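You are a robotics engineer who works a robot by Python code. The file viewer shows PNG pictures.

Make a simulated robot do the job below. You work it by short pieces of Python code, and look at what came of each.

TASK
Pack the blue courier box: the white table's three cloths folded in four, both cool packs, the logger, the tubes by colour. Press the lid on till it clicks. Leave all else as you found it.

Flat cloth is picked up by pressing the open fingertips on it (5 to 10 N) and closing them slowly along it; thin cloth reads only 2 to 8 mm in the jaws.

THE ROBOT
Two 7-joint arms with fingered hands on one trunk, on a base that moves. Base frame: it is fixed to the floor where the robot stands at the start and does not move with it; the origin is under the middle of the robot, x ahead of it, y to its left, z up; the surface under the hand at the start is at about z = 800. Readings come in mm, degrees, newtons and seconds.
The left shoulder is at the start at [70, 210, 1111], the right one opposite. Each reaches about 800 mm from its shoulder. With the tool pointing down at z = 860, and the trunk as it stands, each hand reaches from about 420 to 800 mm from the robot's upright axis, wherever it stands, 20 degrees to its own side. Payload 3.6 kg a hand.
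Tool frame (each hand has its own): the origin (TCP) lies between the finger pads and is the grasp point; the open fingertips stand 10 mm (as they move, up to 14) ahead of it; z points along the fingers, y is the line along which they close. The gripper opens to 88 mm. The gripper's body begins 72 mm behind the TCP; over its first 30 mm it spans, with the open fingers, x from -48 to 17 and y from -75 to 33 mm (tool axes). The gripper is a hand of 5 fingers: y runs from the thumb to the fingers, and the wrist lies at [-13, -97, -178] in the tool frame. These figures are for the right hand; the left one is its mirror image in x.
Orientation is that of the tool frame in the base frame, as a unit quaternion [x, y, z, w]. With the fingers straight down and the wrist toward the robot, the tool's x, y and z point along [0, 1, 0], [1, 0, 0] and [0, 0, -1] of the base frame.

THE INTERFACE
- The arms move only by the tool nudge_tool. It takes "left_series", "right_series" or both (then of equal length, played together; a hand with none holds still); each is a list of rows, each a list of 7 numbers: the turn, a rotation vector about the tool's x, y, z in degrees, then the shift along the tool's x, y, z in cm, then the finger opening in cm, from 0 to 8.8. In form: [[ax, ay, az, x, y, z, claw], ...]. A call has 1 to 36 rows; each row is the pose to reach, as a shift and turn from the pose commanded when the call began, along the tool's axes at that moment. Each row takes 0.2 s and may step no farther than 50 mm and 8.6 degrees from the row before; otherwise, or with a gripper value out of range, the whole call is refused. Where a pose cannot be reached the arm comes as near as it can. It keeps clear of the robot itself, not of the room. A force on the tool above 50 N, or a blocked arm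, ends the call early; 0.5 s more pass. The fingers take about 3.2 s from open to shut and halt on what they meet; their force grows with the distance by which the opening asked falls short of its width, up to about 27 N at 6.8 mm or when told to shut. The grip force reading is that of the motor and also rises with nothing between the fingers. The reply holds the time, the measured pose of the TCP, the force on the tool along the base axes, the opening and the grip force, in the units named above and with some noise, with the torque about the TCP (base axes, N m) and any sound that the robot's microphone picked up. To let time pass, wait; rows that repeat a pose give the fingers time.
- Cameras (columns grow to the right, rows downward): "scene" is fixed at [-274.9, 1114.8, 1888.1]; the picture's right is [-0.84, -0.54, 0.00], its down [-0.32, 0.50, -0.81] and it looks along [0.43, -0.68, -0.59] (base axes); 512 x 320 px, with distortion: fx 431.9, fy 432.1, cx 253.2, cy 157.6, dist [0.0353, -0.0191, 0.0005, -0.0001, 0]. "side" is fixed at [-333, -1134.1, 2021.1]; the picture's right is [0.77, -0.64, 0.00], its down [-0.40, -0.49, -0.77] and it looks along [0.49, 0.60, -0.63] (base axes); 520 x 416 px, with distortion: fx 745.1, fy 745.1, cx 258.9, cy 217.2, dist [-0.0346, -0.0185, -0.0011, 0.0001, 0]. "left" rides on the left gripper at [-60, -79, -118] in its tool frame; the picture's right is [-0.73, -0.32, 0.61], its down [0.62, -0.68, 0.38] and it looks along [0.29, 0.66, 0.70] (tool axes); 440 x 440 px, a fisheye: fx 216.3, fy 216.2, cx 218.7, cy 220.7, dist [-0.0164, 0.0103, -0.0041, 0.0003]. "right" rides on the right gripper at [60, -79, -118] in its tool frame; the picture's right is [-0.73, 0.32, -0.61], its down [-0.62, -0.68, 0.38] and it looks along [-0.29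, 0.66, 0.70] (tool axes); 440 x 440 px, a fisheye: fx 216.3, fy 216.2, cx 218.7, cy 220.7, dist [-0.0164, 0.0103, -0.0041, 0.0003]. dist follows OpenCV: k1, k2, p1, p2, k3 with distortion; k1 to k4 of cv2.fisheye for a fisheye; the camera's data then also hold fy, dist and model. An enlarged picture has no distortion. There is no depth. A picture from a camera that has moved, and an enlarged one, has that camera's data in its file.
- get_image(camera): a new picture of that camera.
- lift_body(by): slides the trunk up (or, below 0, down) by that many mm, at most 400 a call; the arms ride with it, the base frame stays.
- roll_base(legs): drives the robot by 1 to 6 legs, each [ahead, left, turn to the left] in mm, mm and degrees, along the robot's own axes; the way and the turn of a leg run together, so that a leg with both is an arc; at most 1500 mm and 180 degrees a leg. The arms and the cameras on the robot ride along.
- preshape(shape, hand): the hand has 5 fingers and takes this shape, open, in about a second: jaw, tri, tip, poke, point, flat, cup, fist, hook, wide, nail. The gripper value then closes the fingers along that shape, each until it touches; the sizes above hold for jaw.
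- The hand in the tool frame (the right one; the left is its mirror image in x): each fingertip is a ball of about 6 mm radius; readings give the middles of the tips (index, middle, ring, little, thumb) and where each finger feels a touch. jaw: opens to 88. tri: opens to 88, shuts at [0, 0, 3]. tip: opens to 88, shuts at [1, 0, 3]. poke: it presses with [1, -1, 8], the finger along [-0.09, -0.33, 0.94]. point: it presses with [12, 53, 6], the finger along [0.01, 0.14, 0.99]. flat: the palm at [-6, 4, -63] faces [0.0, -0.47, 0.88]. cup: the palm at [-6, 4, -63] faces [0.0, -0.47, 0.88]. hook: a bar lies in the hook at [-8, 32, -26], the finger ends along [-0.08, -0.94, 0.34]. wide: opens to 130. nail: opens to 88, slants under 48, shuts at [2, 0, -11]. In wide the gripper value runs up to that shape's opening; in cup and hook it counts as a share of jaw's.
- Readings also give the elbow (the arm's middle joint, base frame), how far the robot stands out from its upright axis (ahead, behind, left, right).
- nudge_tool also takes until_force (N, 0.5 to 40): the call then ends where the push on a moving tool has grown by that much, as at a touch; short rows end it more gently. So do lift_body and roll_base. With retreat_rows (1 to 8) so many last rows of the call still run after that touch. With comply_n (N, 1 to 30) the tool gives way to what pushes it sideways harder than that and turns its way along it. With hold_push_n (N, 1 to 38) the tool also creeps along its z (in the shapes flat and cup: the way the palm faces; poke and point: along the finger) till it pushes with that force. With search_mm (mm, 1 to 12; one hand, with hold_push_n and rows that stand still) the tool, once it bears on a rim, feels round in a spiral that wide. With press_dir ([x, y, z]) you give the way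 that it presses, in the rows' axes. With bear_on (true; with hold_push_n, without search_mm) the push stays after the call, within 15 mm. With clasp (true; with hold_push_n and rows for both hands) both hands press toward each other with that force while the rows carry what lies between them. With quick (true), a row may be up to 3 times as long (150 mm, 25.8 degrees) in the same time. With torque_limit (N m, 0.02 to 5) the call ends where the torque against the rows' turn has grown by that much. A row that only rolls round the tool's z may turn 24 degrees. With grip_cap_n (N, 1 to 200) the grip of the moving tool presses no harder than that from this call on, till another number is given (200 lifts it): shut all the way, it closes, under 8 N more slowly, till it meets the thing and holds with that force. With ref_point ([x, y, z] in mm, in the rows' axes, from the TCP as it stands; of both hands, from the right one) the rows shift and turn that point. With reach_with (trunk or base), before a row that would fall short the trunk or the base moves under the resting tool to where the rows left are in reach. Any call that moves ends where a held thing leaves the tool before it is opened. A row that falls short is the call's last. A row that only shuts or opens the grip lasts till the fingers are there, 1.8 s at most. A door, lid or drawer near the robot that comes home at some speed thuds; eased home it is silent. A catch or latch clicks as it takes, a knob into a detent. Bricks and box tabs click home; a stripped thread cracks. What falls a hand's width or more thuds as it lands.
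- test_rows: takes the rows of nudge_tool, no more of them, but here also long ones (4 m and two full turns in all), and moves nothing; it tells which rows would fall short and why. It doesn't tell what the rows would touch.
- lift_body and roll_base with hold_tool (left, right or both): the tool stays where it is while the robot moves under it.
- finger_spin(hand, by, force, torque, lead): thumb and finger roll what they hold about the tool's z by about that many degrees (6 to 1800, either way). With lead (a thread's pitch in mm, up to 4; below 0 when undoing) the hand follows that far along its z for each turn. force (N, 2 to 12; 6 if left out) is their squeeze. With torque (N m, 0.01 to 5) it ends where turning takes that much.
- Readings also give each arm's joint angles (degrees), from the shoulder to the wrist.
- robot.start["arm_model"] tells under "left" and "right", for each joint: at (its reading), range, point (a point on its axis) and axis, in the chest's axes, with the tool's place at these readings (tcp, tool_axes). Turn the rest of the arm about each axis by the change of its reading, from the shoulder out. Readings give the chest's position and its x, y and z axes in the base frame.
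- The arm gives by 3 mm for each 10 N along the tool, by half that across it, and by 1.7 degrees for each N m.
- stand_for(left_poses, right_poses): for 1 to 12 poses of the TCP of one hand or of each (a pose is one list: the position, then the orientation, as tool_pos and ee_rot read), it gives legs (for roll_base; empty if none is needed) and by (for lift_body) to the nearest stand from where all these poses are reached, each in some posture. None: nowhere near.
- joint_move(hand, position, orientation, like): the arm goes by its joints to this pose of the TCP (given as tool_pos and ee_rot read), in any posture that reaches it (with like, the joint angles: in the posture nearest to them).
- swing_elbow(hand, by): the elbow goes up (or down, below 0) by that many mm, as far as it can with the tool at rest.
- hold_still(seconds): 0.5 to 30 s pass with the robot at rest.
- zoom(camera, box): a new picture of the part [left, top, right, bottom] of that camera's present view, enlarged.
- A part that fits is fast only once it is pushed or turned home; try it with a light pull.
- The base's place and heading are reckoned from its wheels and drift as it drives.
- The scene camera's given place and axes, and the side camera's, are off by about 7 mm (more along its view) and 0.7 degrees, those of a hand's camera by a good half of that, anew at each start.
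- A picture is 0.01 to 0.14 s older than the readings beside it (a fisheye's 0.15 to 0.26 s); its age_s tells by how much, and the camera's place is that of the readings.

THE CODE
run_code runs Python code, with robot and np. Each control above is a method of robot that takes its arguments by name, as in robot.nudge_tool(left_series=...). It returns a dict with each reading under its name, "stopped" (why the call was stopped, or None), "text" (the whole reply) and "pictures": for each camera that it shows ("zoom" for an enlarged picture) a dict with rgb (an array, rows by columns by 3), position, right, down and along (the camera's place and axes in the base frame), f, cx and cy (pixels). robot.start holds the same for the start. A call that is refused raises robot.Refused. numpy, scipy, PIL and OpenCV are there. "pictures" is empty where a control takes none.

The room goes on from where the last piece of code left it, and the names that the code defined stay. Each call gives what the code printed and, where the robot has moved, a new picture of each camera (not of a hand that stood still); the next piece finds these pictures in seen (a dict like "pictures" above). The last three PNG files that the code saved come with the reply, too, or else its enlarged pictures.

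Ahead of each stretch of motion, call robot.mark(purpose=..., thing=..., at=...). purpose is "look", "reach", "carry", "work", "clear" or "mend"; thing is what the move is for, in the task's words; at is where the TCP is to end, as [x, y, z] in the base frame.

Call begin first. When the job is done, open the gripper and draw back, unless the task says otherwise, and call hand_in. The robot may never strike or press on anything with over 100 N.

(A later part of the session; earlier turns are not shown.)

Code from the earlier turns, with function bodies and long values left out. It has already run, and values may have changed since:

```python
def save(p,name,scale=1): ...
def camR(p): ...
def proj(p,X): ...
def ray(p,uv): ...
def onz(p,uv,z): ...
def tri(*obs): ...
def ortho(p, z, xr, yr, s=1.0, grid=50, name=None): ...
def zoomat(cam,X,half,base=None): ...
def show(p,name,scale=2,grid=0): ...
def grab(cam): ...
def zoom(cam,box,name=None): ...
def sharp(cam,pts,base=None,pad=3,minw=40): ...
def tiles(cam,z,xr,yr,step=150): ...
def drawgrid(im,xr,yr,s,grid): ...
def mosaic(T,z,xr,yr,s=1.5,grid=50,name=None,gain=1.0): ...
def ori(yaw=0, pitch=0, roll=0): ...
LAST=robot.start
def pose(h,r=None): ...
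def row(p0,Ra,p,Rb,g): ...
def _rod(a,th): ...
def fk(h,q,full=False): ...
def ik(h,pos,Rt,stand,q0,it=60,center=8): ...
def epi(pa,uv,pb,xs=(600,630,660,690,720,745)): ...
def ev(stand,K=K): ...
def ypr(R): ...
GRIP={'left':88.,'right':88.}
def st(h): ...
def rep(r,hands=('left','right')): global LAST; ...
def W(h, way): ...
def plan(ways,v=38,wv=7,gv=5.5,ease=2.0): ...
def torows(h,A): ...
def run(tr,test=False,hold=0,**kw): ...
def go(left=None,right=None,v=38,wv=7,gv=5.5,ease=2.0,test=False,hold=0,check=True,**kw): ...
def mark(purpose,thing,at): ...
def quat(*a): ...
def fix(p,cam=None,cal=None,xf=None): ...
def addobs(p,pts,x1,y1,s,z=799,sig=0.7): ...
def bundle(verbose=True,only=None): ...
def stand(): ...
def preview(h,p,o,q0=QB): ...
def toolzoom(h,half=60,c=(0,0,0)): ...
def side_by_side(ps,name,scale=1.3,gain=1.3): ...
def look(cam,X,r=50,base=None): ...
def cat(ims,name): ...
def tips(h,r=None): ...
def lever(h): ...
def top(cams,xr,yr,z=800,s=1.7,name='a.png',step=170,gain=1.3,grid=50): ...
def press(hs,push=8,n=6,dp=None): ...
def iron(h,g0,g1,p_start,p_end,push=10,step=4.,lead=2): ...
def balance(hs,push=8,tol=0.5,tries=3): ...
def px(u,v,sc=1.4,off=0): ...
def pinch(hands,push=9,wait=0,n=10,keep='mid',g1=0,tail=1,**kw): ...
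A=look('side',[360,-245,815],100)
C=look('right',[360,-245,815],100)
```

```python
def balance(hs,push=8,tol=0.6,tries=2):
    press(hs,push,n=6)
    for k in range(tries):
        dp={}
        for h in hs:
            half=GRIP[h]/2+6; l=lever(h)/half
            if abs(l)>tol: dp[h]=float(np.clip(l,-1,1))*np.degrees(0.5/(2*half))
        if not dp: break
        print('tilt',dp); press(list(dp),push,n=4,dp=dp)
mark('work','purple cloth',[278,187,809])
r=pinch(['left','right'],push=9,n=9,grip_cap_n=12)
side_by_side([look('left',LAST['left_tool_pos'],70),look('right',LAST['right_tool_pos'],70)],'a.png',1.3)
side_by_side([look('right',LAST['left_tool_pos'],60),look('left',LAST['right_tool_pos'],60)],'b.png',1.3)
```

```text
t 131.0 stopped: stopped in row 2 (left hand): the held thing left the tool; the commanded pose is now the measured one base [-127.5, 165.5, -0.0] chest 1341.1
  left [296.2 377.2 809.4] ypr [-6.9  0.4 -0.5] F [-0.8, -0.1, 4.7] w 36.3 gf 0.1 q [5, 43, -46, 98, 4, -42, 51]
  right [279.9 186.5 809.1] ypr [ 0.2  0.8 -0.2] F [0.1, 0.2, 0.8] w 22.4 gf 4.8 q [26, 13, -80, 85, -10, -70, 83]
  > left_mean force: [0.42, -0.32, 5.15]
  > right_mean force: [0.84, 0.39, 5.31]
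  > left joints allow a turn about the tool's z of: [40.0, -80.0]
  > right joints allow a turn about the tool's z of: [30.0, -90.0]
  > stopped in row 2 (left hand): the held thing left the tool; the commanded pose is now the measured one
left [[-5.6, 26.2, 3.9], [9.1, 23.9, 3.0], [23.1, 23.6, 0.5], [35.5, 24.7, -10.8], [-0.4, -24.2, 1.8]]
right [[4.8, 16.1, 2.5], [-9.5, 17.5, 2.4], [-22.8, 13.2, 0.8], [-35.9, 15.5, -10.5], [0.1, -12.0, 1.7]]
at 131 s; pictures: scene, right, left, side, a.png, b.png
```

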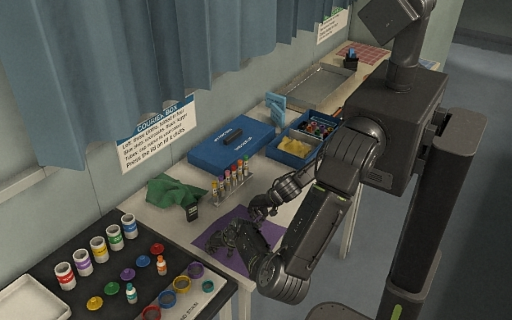

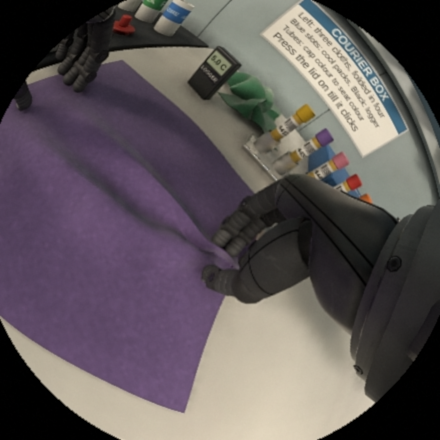

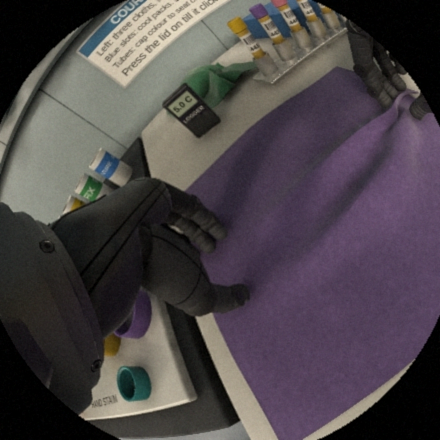

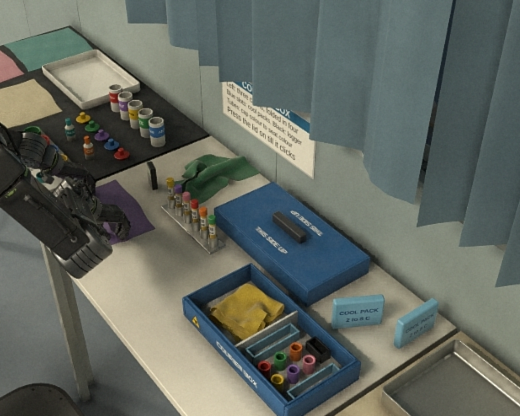

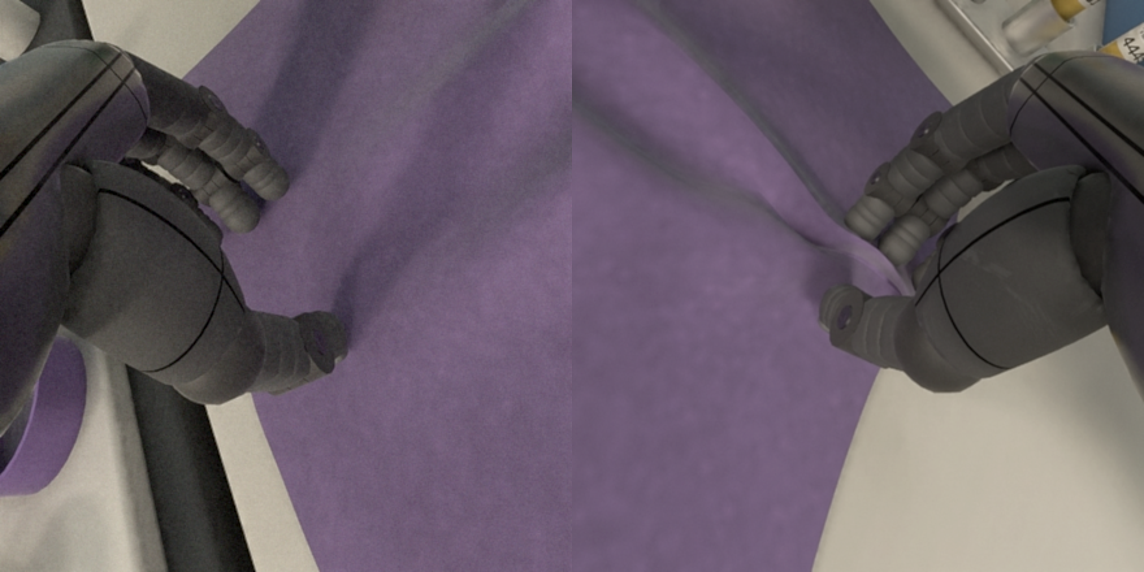

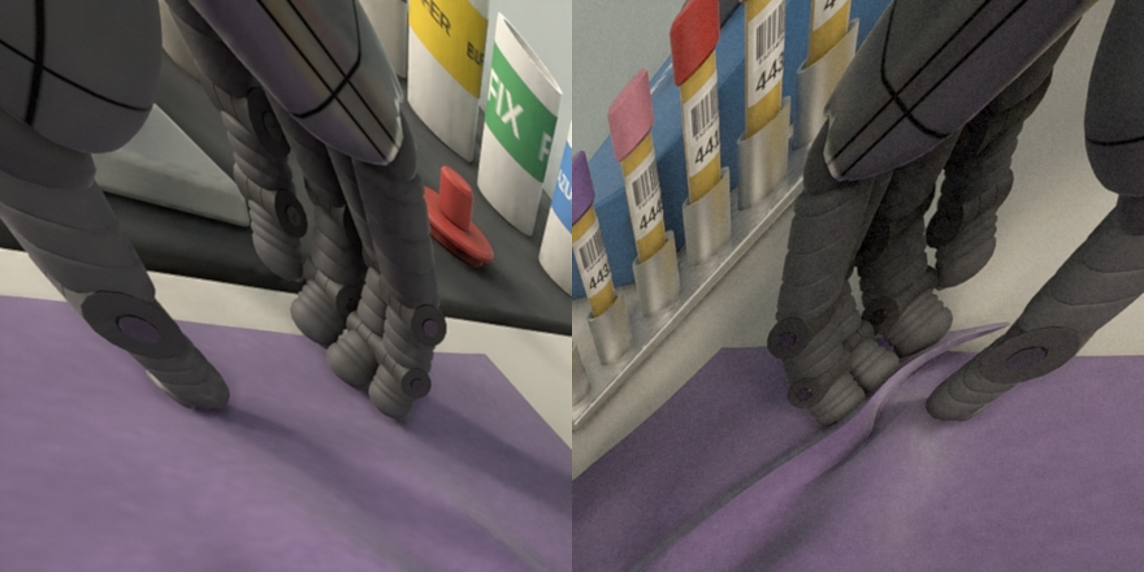

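```python
GRIP['left']=36.; GRIP['right']=22.
press(['left','right'],9,n=5,dp={'left':1.0,'right':0.5})
```

```text
t 132.9 stopped: None base [-127.5, 165.5, -0.0] chest 1341.1
  left [294.9 377.1 809.3] ypr [-6.9  1.2 -0.5] F [-1.8, 0.6, 8.8] w 36.9 gf 0.2 q [5, 43, -46, 98, 3, -42, 52]
  right [279.1 186.9 808.5] ypr [0.2 1.1 0.1] F [-0.3, -0.3, 4.9] w 21.1 gf 6.8 q [26, 13, -80, 84, -10, -70, 83]
  > left_mean force: [-1.14, 0.63, 9.48]
  > right_mean force: [0.68, -0.29, 9.54]
  > left joints allow a turn about the tool's z of: [40.0, -80.0]
  > right joints allow a turn about the tool's z of: [30.0, -90.0]
left lever -23.9 tips [[318.2, 370.1, 807.0], [319.9, 384.1, 806.4], [321.1, 397.2, 809.1], [270.8, 379.7, 807.2]]
right lever 26.9 tips [[292.0, 192.4, 806.6], [293.8, 177.7, 807.8], [291.6, 163.2, 807.5], [269.3, 187.6, 807.7]]
at 133 s; pictures: scene, left, side
```

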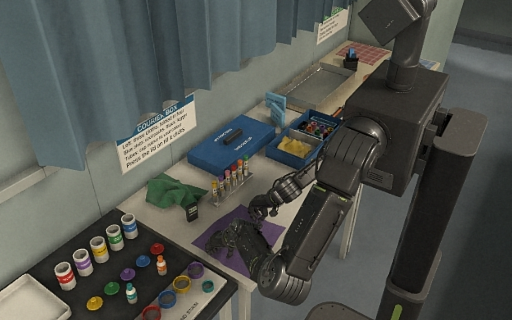

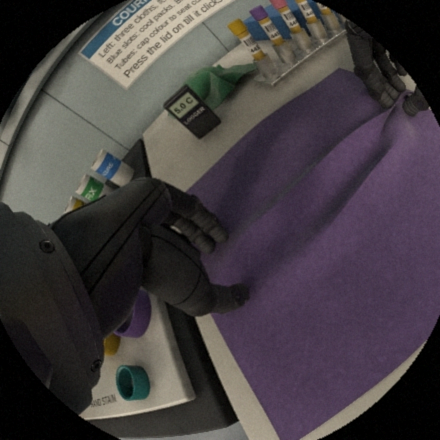

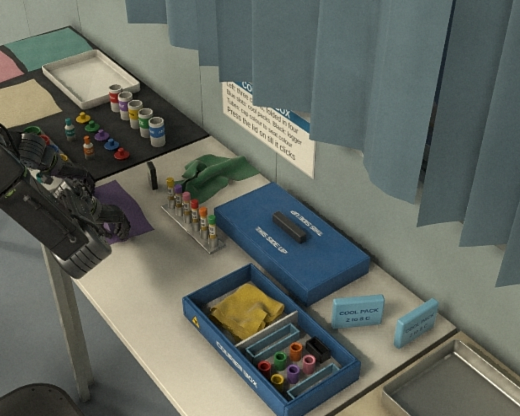

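```python
def pinch2(spec,push=9,n=9,tail=1,**kw):
    # spec: hand -> (k shift factor, pitch change at start, pitch change at end)
    args={}
    for h,(k,pa,pb) in spec.items():
        g0=GRIP[h]; rows=[[-pa,0,0,0,0,0,g0/10]]
        for i in range(1,n+1):
            g=g0*(1-i/n); rows.append([-(pa+(pb-pa)*i/n),0,0,0,k*(g0-g)/10,0,g/10])
        args[h+'_series']=rows+[rows[-1]]*tail; GRIP[h]=0
    r=rep(robot.nudge_tool(**args,hold_push_n=push,**kw),list(spec))
    for h in spec:
        print(h,r[h+'_fingertips'])
        if r['stopped']: GRIP[h]=r[h+'_gripper_width']
    return r
mark('work','purple cloth',[272,187,809])
r=pinch2({'left':(-.5,-.3,1.5),'right':(-.3,1.5,2.5)},push=9,n=10,grip_cap_n=14)
side_by_side([look('left',LAST['left_tool_pos'],70),look('right',LAST['right_tool_pos'],70)],'a.png',1.3)
side_by_side([look('right',LAST['left_tool_pos'],60),look('left',LAST['right_tool_pos'],60)],'b.png',1.3)
```

```text
t 136.5 stopped: None base [-127.5, 165.5, -0.0] chest 1341.3
  left [279.7 378.9 808.3] ypr [-7.   3.1 -0.6] F [1.9, -0.9, 10.1] w 7.4 gf 13.9 q [0, 43, -44, 100, -2, -40, 55]
  right [274.3 187.6 808. ] ypr [0.5 4.1 0.2] F [2.5, 0.4, 10.1] w 10.6 gf 14.1 q [25, 13, -81, 85, -15, -70, 86]
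  > left joints allow a turn about the tool's z of: [40.0, -80.0]
  > right joints allow a turn about the tool's z of: [30.0, -90.0]
left [[-5.2, 11.1, 2.8], [9.3, 7.9, 2.3], [22.7, 4.6, 0.1], [36.2, 7.7, -10.5], [-1.3, -1.1, -0.9]]
right [[5.2, 11.6, 1.4], [-9.4, 9.8, 1.8], [-24.5, 7.4, 1.5], [-36.5, 9.1, -10.1], [0.4, -1.9, -0.2]]
at 136 s; pictures: scene, right, left, side, a.png, b.png
```

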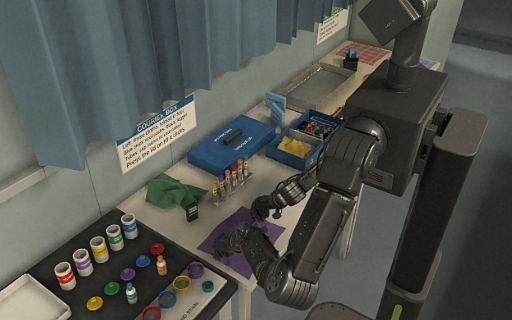

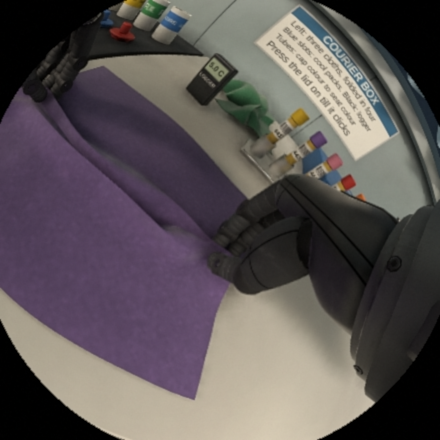

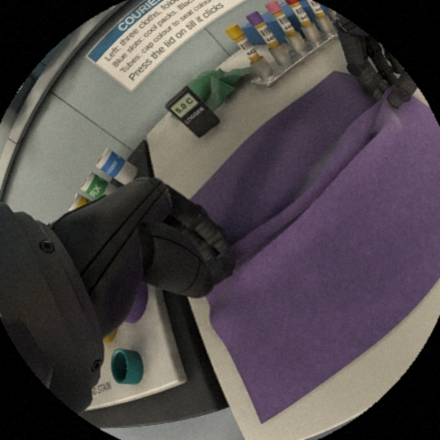

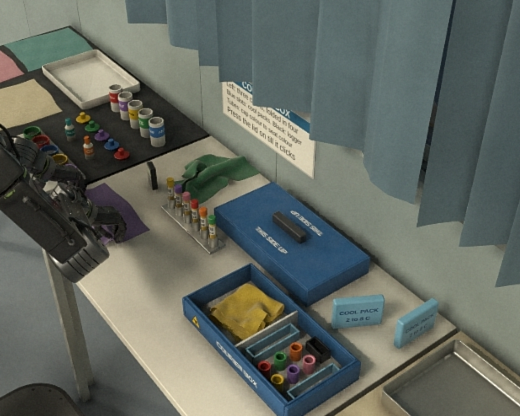

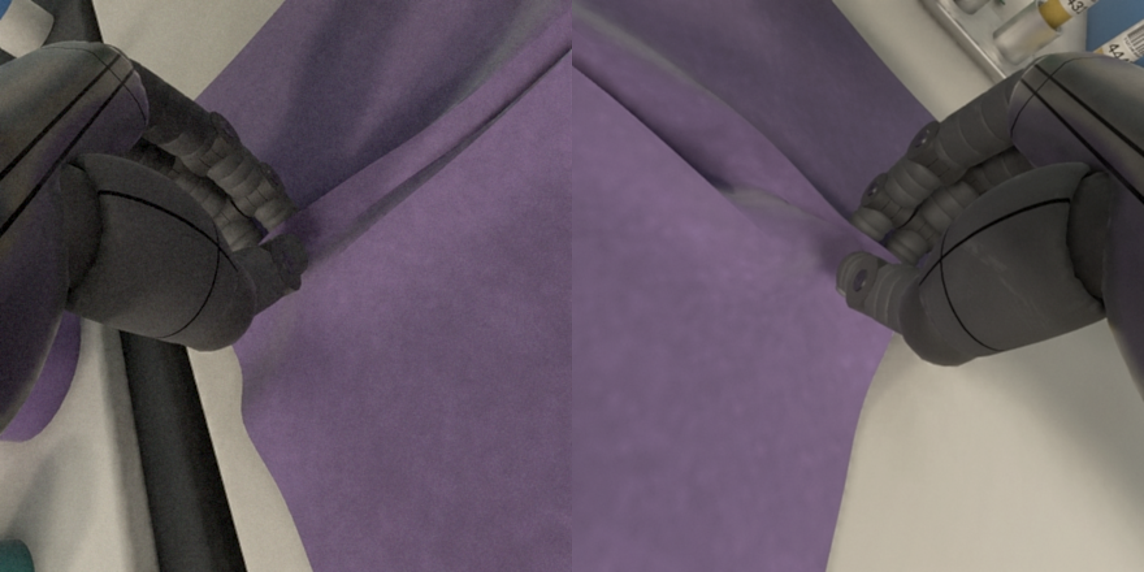

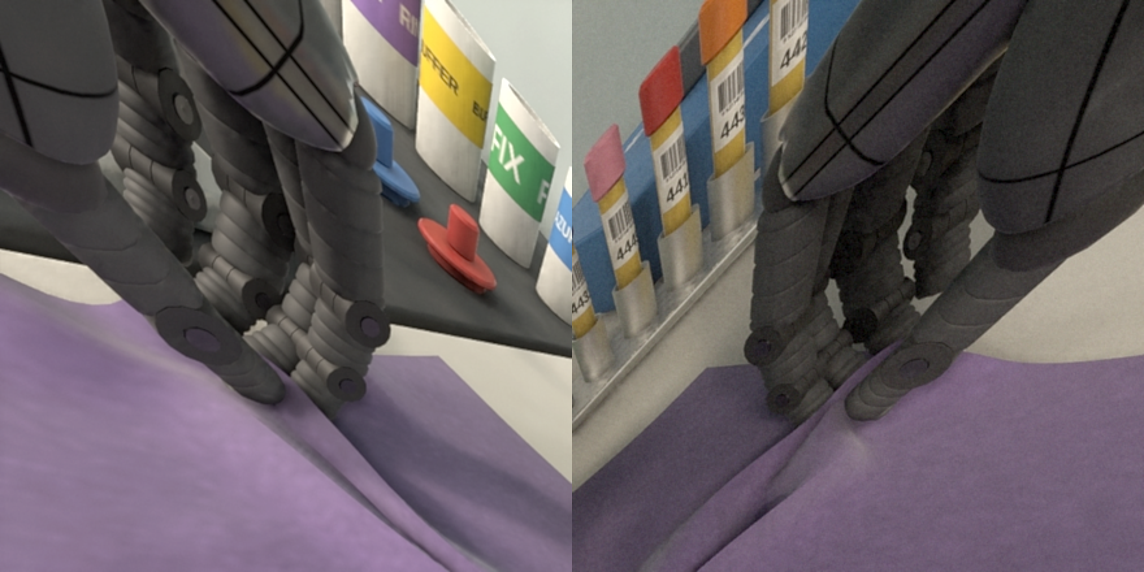

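```python
mark('work','purple cloth',[378,20,948])
go(left=[[280,379,825,-7,3],[292,368,915,-7,12],[378,212,950,-8,14]],right=[[275,188,825,0,4],[287,177,915,4,12],[376,21,950,4,14]],v=24)
a=look('left',[375,60,870],120); b=look('right',[375,170,870],120)
side_by_side([a,b],'a.png',1.4)
side_by_side([look('side',[375,110,890],170),look('scene',[375,110,890],190)],'b.png',1.4)
```

```text
t 141.0 stopped: None base [-127.5, 165.5, -0.0] chest 1341.0
  left [377.4 212.7 944.6] ypr [-7.7 14.  -0.6] F [-0.2, 0.6, 0.7] w 7.2 gf 13.8 q [17, 22, -48, 106, -9, -64, 49]
  right [374.5  20.1 945.8] ypr [ 3.8 13.4 -0. ] F [0.6, -0.2, -0.2] w 7.2 gf 14.0 q [22, 40, -54, 111, -2, -61, 62]
  > left joints allow a turn about the tool's z of: [240.0, -40.0]
  > right joints allow a turn about the tool's z of: [50.0, -60.0]
at 141 s; pictures: scene, right, left, side, a.png, b.png
```

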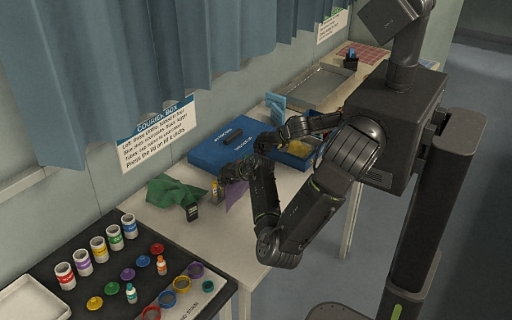

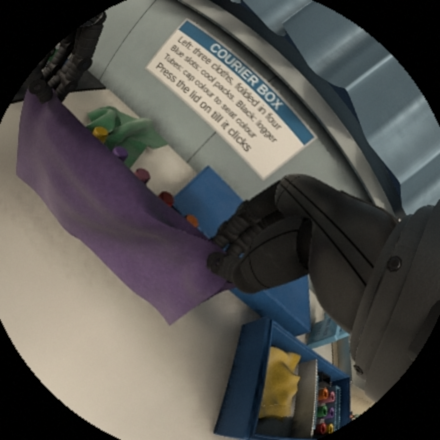

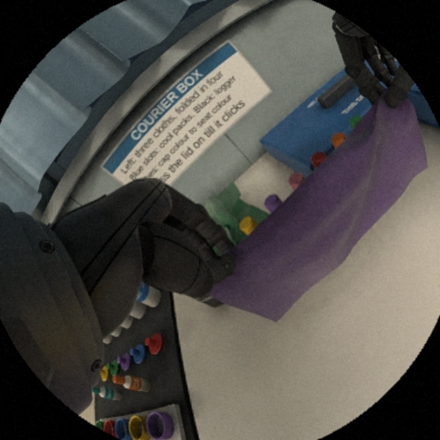

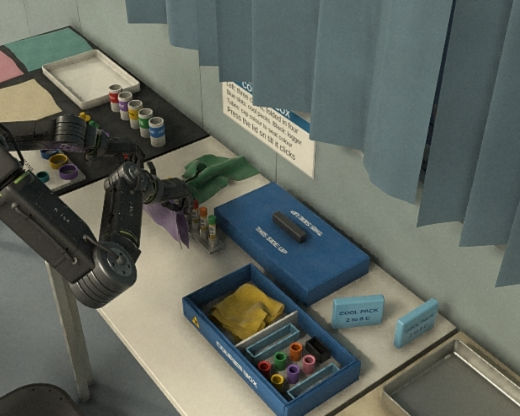

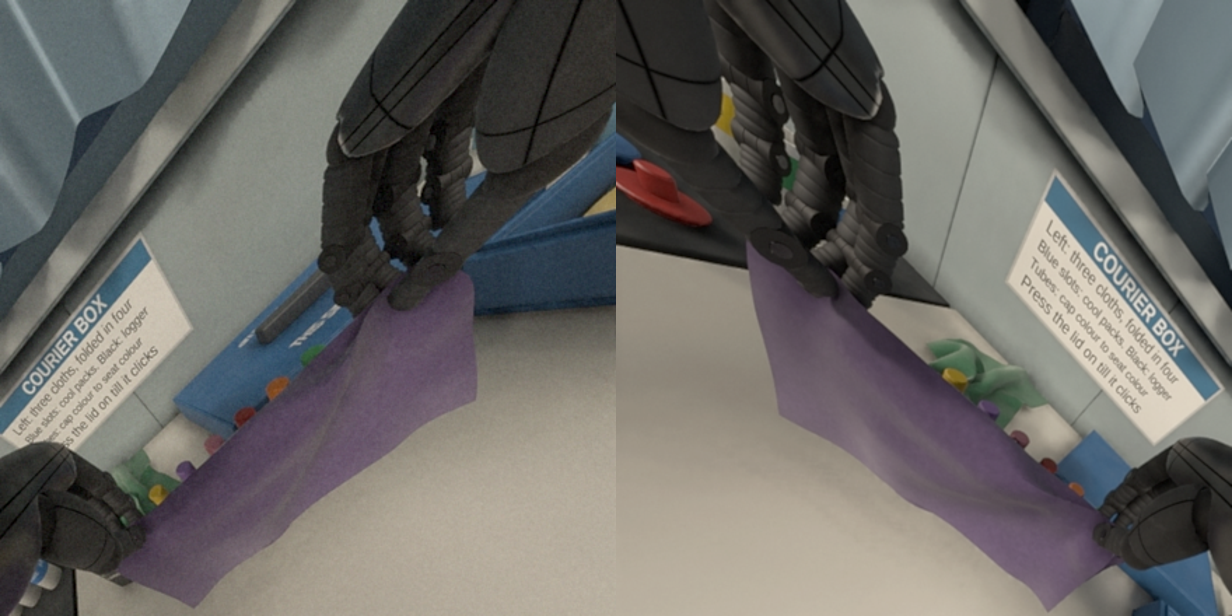

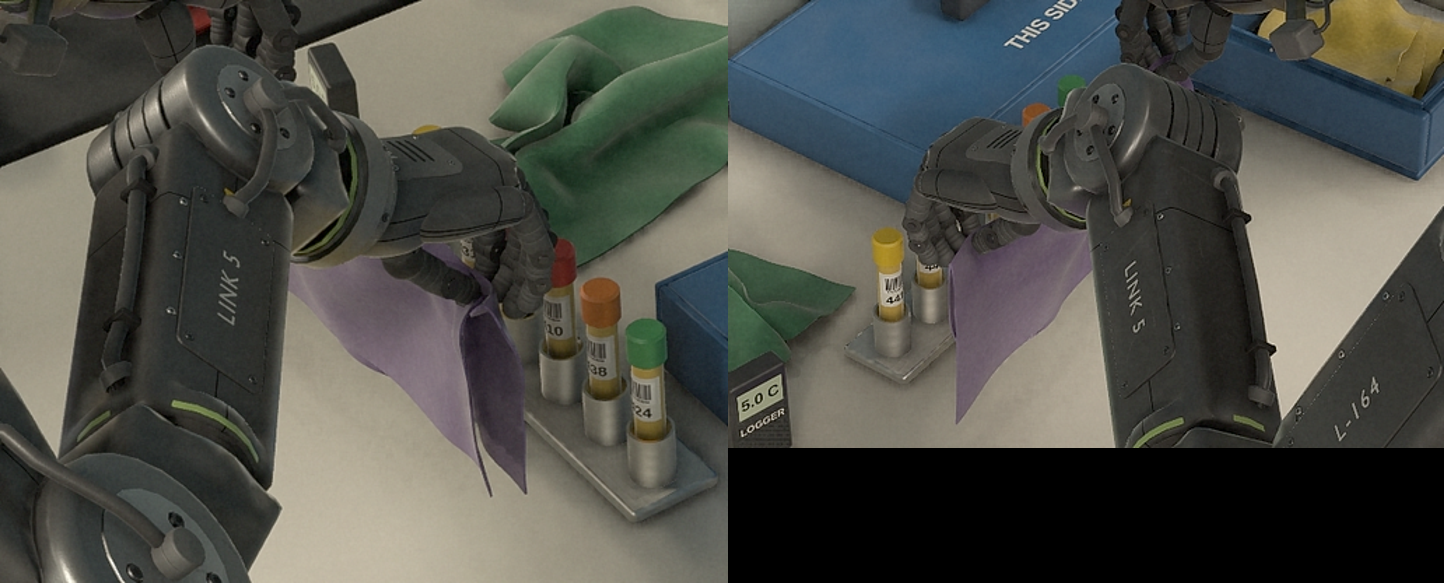

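```python
mark('work','purple cloth',[262,21,820])
go(left=[[377,212,922,-8,14],[355,212,895,-8,16],[290,212,834,-8,22],[262,212,820,-8,26]],right=[[375,21,922,4,14],[353,21,895,4,16],[288,21,834,4,22],[260,21,820,4,26]],v=18)
mark('clear','purple cloth',[245,21,860])
go(left=[[254,212,826,-8,26,0,22],[250,214,860,-8,16,0,32]],right=[[252,21,826,4,26,0,22],[248,19,860,4,16,0,32]],v=16,gv=6,ease=1)
side_by_side([look('side',[310,20,815],110),look('scene',[310,210,815],120)],'a.png',1.4)
T=top(['side','left','right'],(200,450),(-30,270),s=1.6,name='c.png',z=802)
```

```text
t 144.4 stopped: None base [-127.5, 165.5, -0.0] chest 1341.2
  left [261.3 212.6 820.2] ypr [-8.1 25.9 -0.7] F [-0.1, 1.7, 0.9] w 7.2 gf 13.6 q [-8, 20, -49, 94, -60, -40, 83]
  right [260.4  21.2 819.8] ypr [ 3.8 25.9  0. ] F [0.8, -0.8, -0.4] w 7.2 gf 13.7 q [-6, 34, -53, 98, -58, -44, 95]
  > left joints allow a turn about the tool's z of: [120.0, -60.0]
  > right joints allow a turn about the tool's z of: [100.0, -120.0]
t 146.5 stopped: None base [-127.5, 165.5, -0.0] chest 1340.6
  left [250.2 213.7 860. ] ypr [-8.3 16.1  0.5] F [-0.8, 1.0, 0.5] w 31.4 gf 0.1 q [-7, 23, -50, 109, -35, -53, 61]
  right [247.8  19.  859.7] ypr [ 4.4 16.4 -0.1] F [0.4, -0.6, -0.7] w 30.0 gf 0.0 q [-3, 41, -55, 113, -33, -53, 77]
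  > left joints allow a turn about the tool's z of: [100.0, -60.0]
  > right joints allow a turn about the tool's z of: [70.0, -100.0]
at 146 s; pictures: scene, right, left, side, a.png, c.png
```

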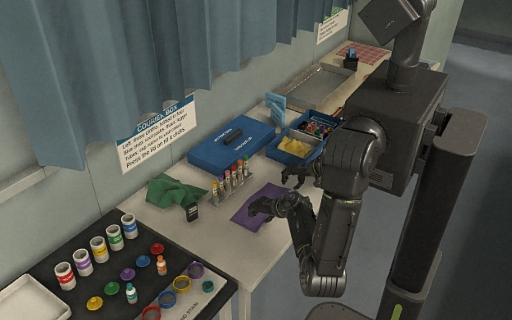

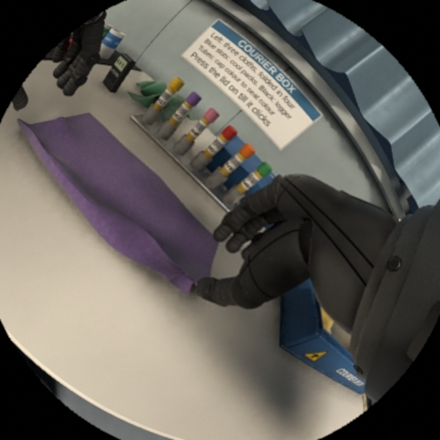

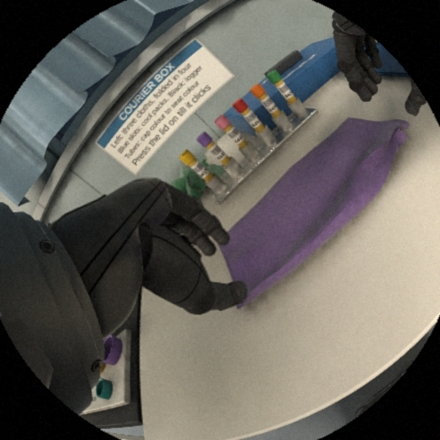

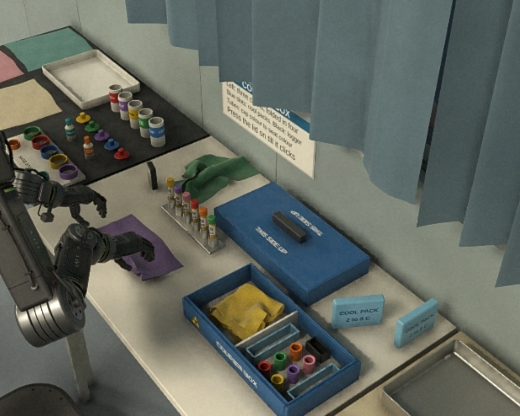

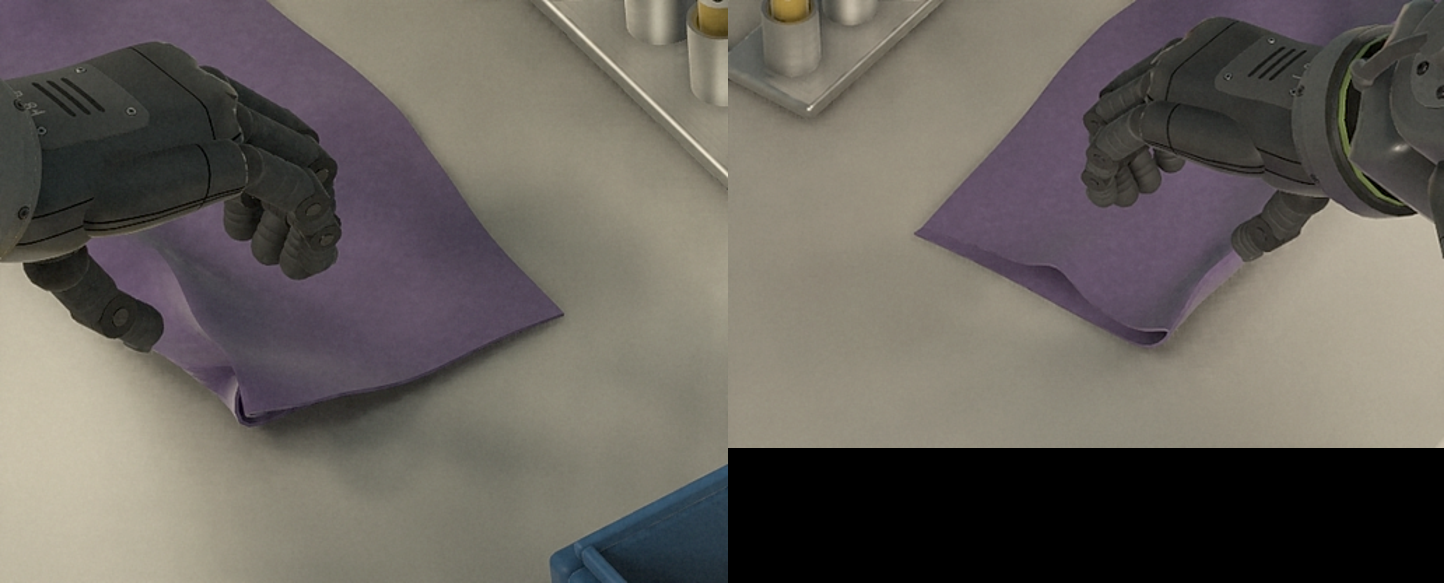

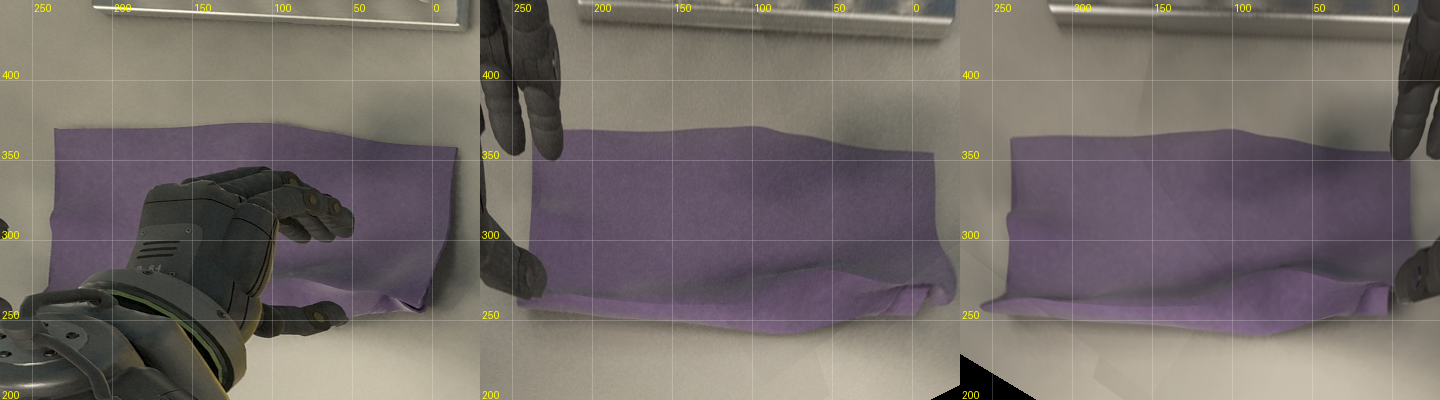

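```python
mark('reach','purple cloth',[311,112,812])
go(left=[[262,290,895,-10,14,0,36],[295,380,935,-20,10,0,44],[305,400,945,-25,10,0,46]],right=[[272,45,868,35,8,0,40],[306,102,848,79,1,0,50],[311,112,814,88,0.4,0,50]],v=30,wv=7.5)
balance(['right'])
side_by_side([look('right',LAST['right_tool_pos'],90),look('side',LAST['right_tool_pos'],140)],'a.png',1.4)
```

```text
t 150.6 stopped: None base [-127.5, 165.5, -0.0] chest 1340.1
  left [304.8 400.9 944.3] ypr [-24.7  10.   -0.4] F [-0.5, 0.4, 0.5] w 44.6 gf 0.0 q [9, 67, -45, 118, 21, -32, 41]
  right [311.5 111.7 814.7] ypr [87.9  0.2  0.2] F [0.1, 0.2, -0.1] w 48.8 gf 0.1 q [57, 27, -107, 73, 110, -26, -65]
  > left joints allow a turn about the tool's z of: [20.0, -60.0]
  > right joints allow a turn about the tool's z of: [10.0, -70.0]
t 152.1 stopped: None base [-127.5, 165.5, -0.0] chest 1340.1
  right [312.  112.3 810.2] ypr [87.8  0.3  0.1] F [0.0, -0.5, 7.4] w 49.8 gf 0.0 q [56, 26, -106, 71, 111, -26, -66]
  > left_mean force: [-0.52, 0.65, 0.27]
  > right_mean force: [0.13, -0.35, 5.52]
  > right joints allow a turn about the tool's z of: [10.0, -70.0]
right lever -17.2 tips [[308.3, 143.3, 807.7], [321.8, 142.3, 806.6], [335.5, 142.0, 810.7], [310.8, 80.1, 807.5]]
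at 152 s; pictures: scene, right, left, side, a.png
```

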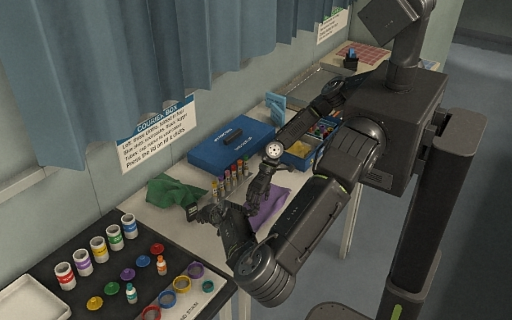

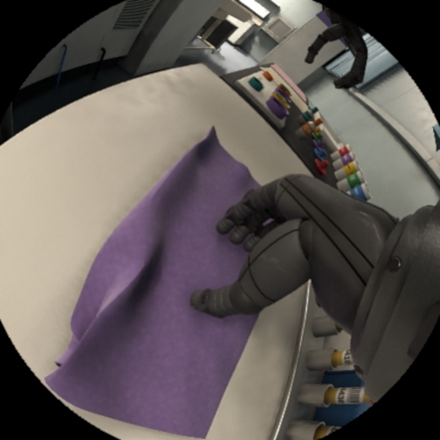

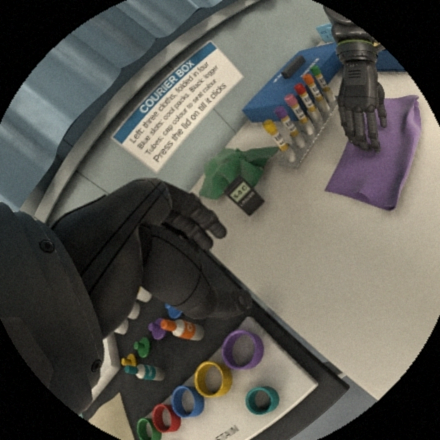

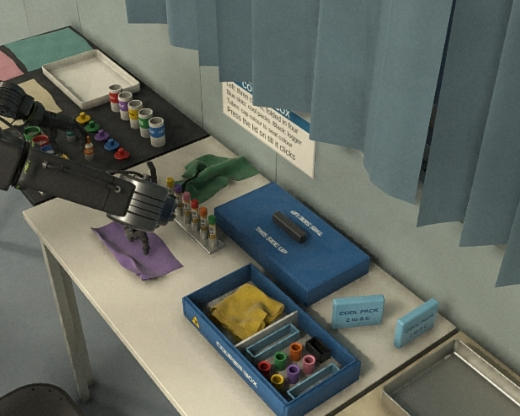

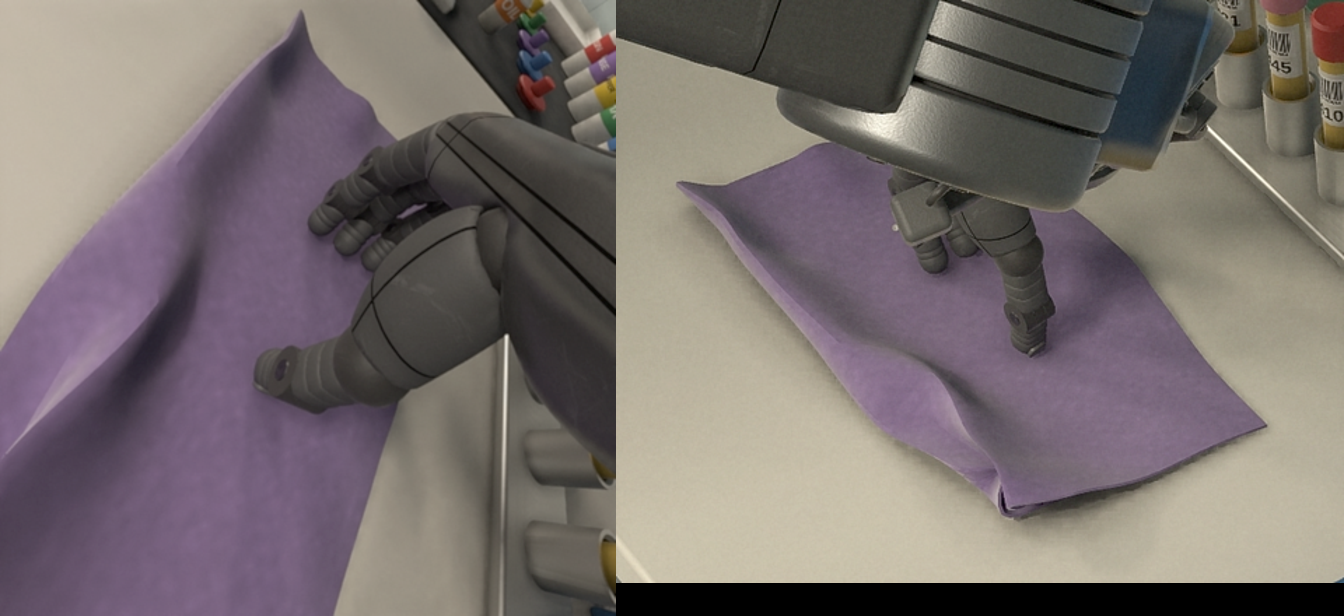

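```python
mark('work','purple cloth',[312,112,810])
r=pinch2({'right':(0,0,1.0)},push=9,n=9,grip_cap_n=14)
side_by_side([look('right',LAST['right_tool_pos'],90),look('side',LAST['right_tool_pos'],140)],'a.png',1.4)
```

```text
t 154.8 stopped: None base [-127.4, 165.5, -0.0] chest 1340.2
  right [312.2 112.4 809.5] ypr [88.1  1.4  0.1] F [-0.2, -0.4, 11.0] w 12.9 gf 14.4 q [55, 27, -104, 71, 112, -27, -69]
  > right joints allow a turn about the tool's z of: [10.0, -70.0]
right [[5.0, 11.6, 3.3], [-9.0, 11.6, 2.6], [-22.7, 7.1, -0.1], [-36.6, 9.2, -10.7], [0.5, -4.4, -0.2]]
at 155 s; pictures: scene, right, side, a.png
```

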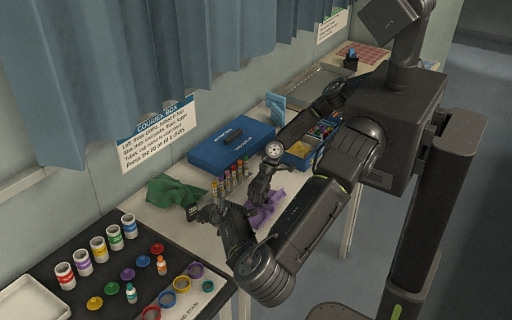

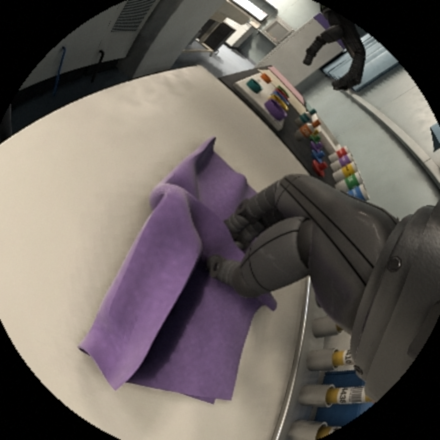

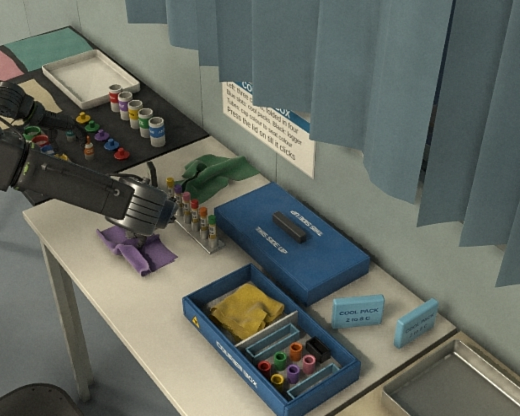

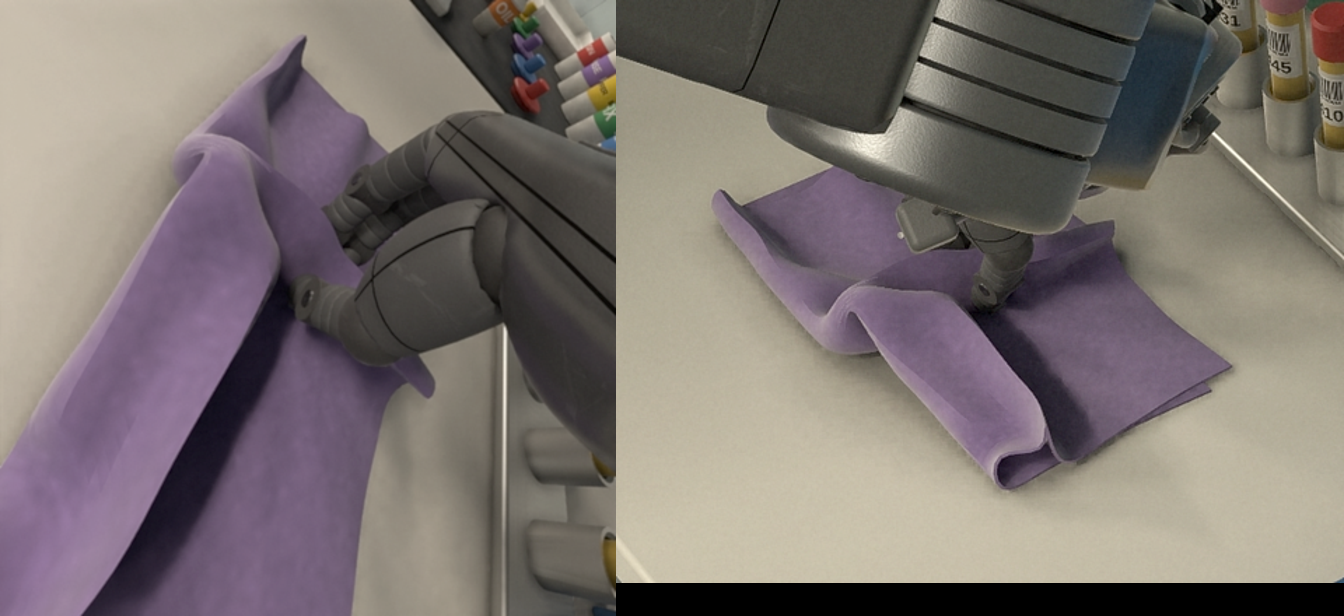

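```python
mark('carry','purple cloth',[335,20,985])
go(right=[[312,112,835],[318,100,935],[335,20,985]],v=24)
X=np.array(LAST['right_tool_pos'])-[0,0,60]
side_by_side([look('side',X,120),look('scene',X,130)],'a.png',1.4)
side_by_side([look('right',X,110),look('left',X,120)],'b.png',1.4)
```

```text
t 157.7 stopped: None base [-127.5, 165.5, -0.0] chest 1341.5
  right [333.4  19.3 980.9] ypr [87.9  1.4  0.3] F [-0.5, 0.2, -0.5] w 7.8 gf 14.1 q [76, 50, -104, 97, 113, -40, -60]
  > right joints allow a turn about the tool's z of: [20.0, -130.0]
at 159 s; pictures: scene, right, side, a.png, b.png
```

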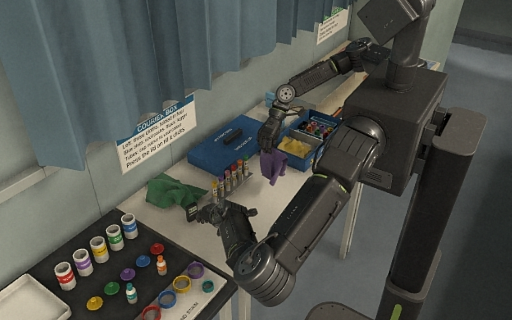

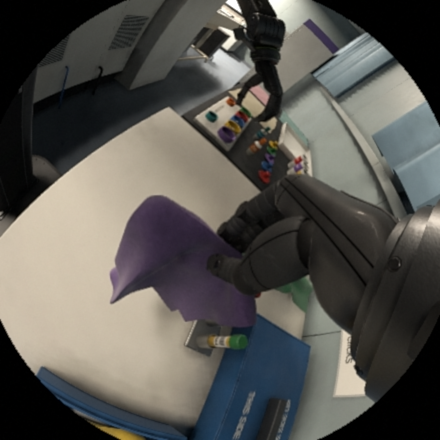

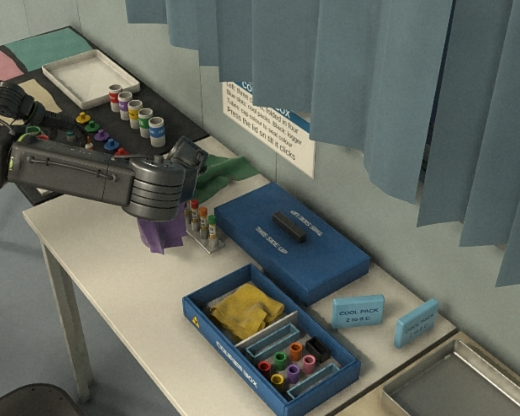

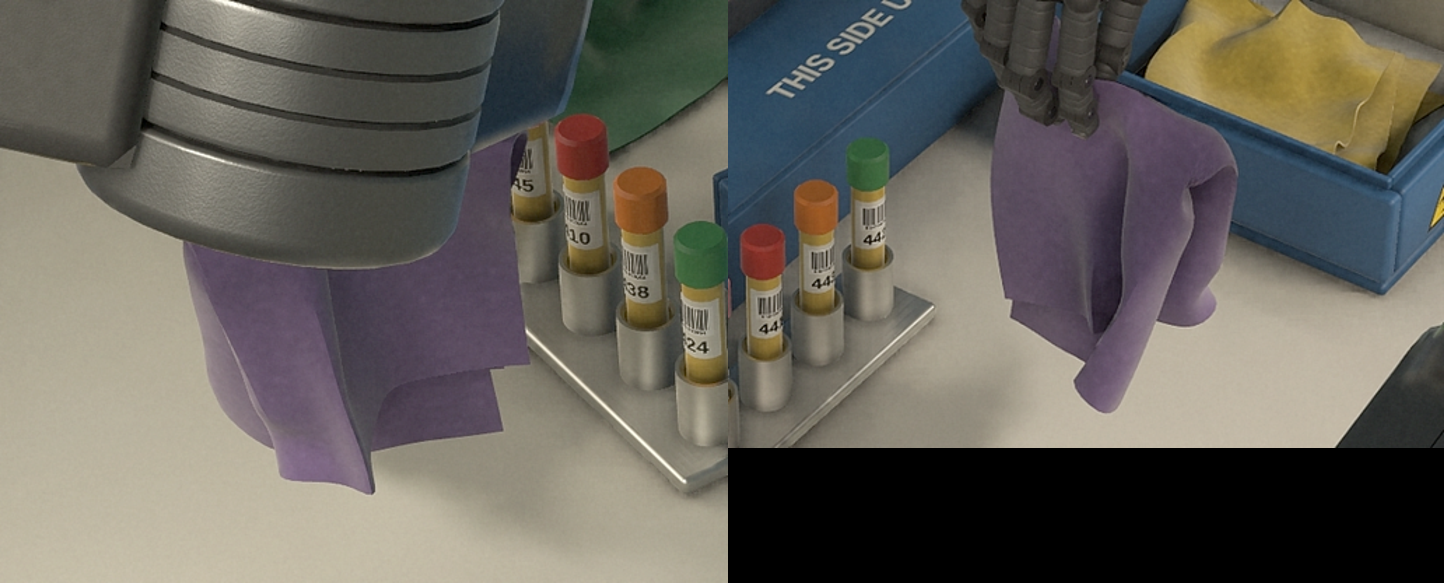

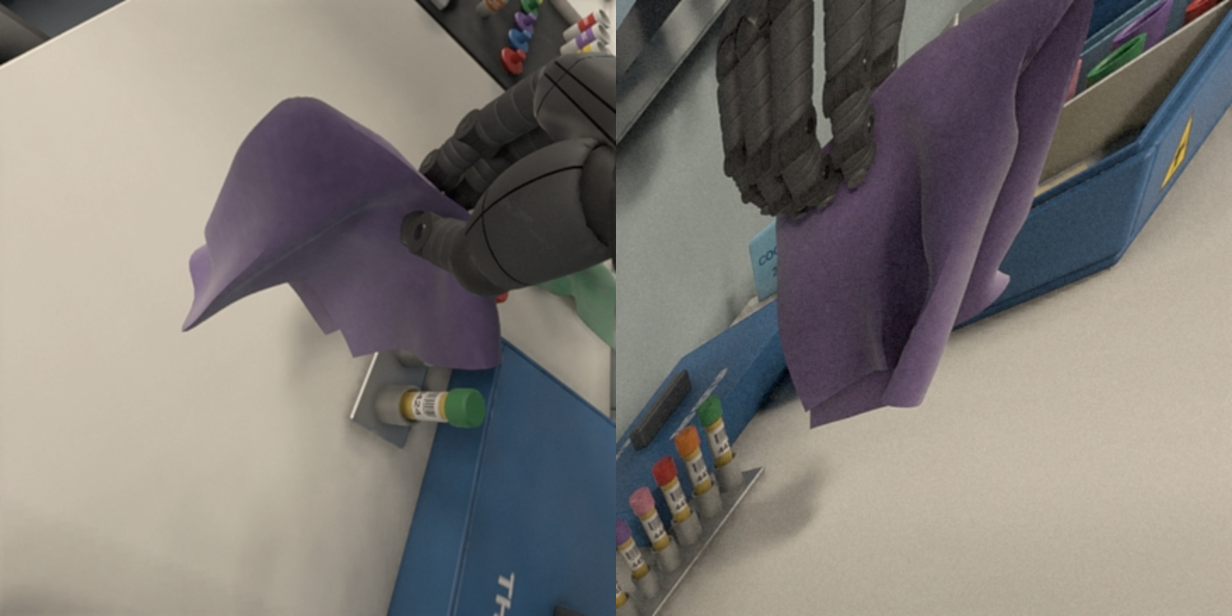

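```python
a=look('side',X,120); b=look('scene',X,130); c=look('right',X,110); d=look('left',X,120)
tcp=np.array(LAST['right_tool_pos'])
for n,ob in dict(flute_f=[(b,px(1100,410,off=728)),(d,px(908,406,off=616))],corner_f1=[(b,px(1010,318,off=728)),(d,px(811,428,off=616)),(a,px(503,431))],
   flute_t=[(a,px(373,492)),(c,px(184,331))],corner_t=[(a,px(529,364)),(c,px(353,357))]).items():
    P_,e=tri(*ob); print(n,P_-tcp,e)
show(look('right',X-[0,0,40],60),'a.png',1.5)
```

```text
flute_f [ -37.5   51.2 -109.8] [0.7, 0.7]
corner_f1 [  41.9  -11.4 -138.2] [1.6, 2.2, 1.0]
flute_t [-33.9 -47.8 -97.1] [1.4, 1.4]
corner_t [  47.7  -22.7 -102.9] [0.9, 0.9]
at 159 s; pictures: a.png
```

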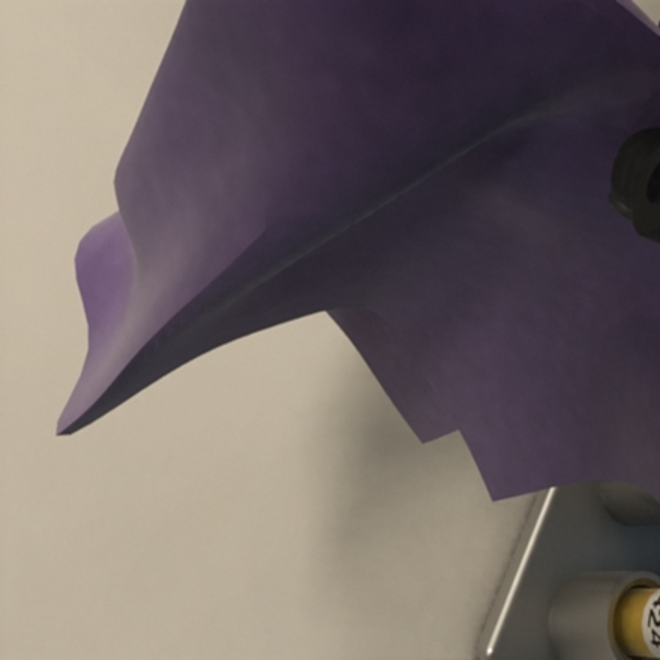

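```python
mark('carry','purple cloth',[356,-60,832])
go(right=[[345,120,972,86,2],[350,172,945,84,4],[352,150,918,85,6],[354,75,850,86,12],[355,25,832,86,14],[356,-60,832,86,14]],v=20)
side_by_side([look('side',[355,0,815],130),look('scene',[355,0,815],140)],'a.png',1.4)
T=top(['side','left','right'],(250,450),(-130,120),s=2.0,name='c.png',z=803)
```

```text
t 164.0 stopped: None base [-127.5, 165.5, -0.0] chest 1340.5
  right [357.  -60.1 832.2] ypr [85.8 14.   0.1] F [-0.6, 0.5, -0.8] w 7.8 gf 14.1 q [44, 38, -78, 49, 136, -57, -112]
  > right joints allow a turn about the tool's z of: [90.0, -30.0]
at 164 s; pictures: scene, right, side, a.png, c.png
```

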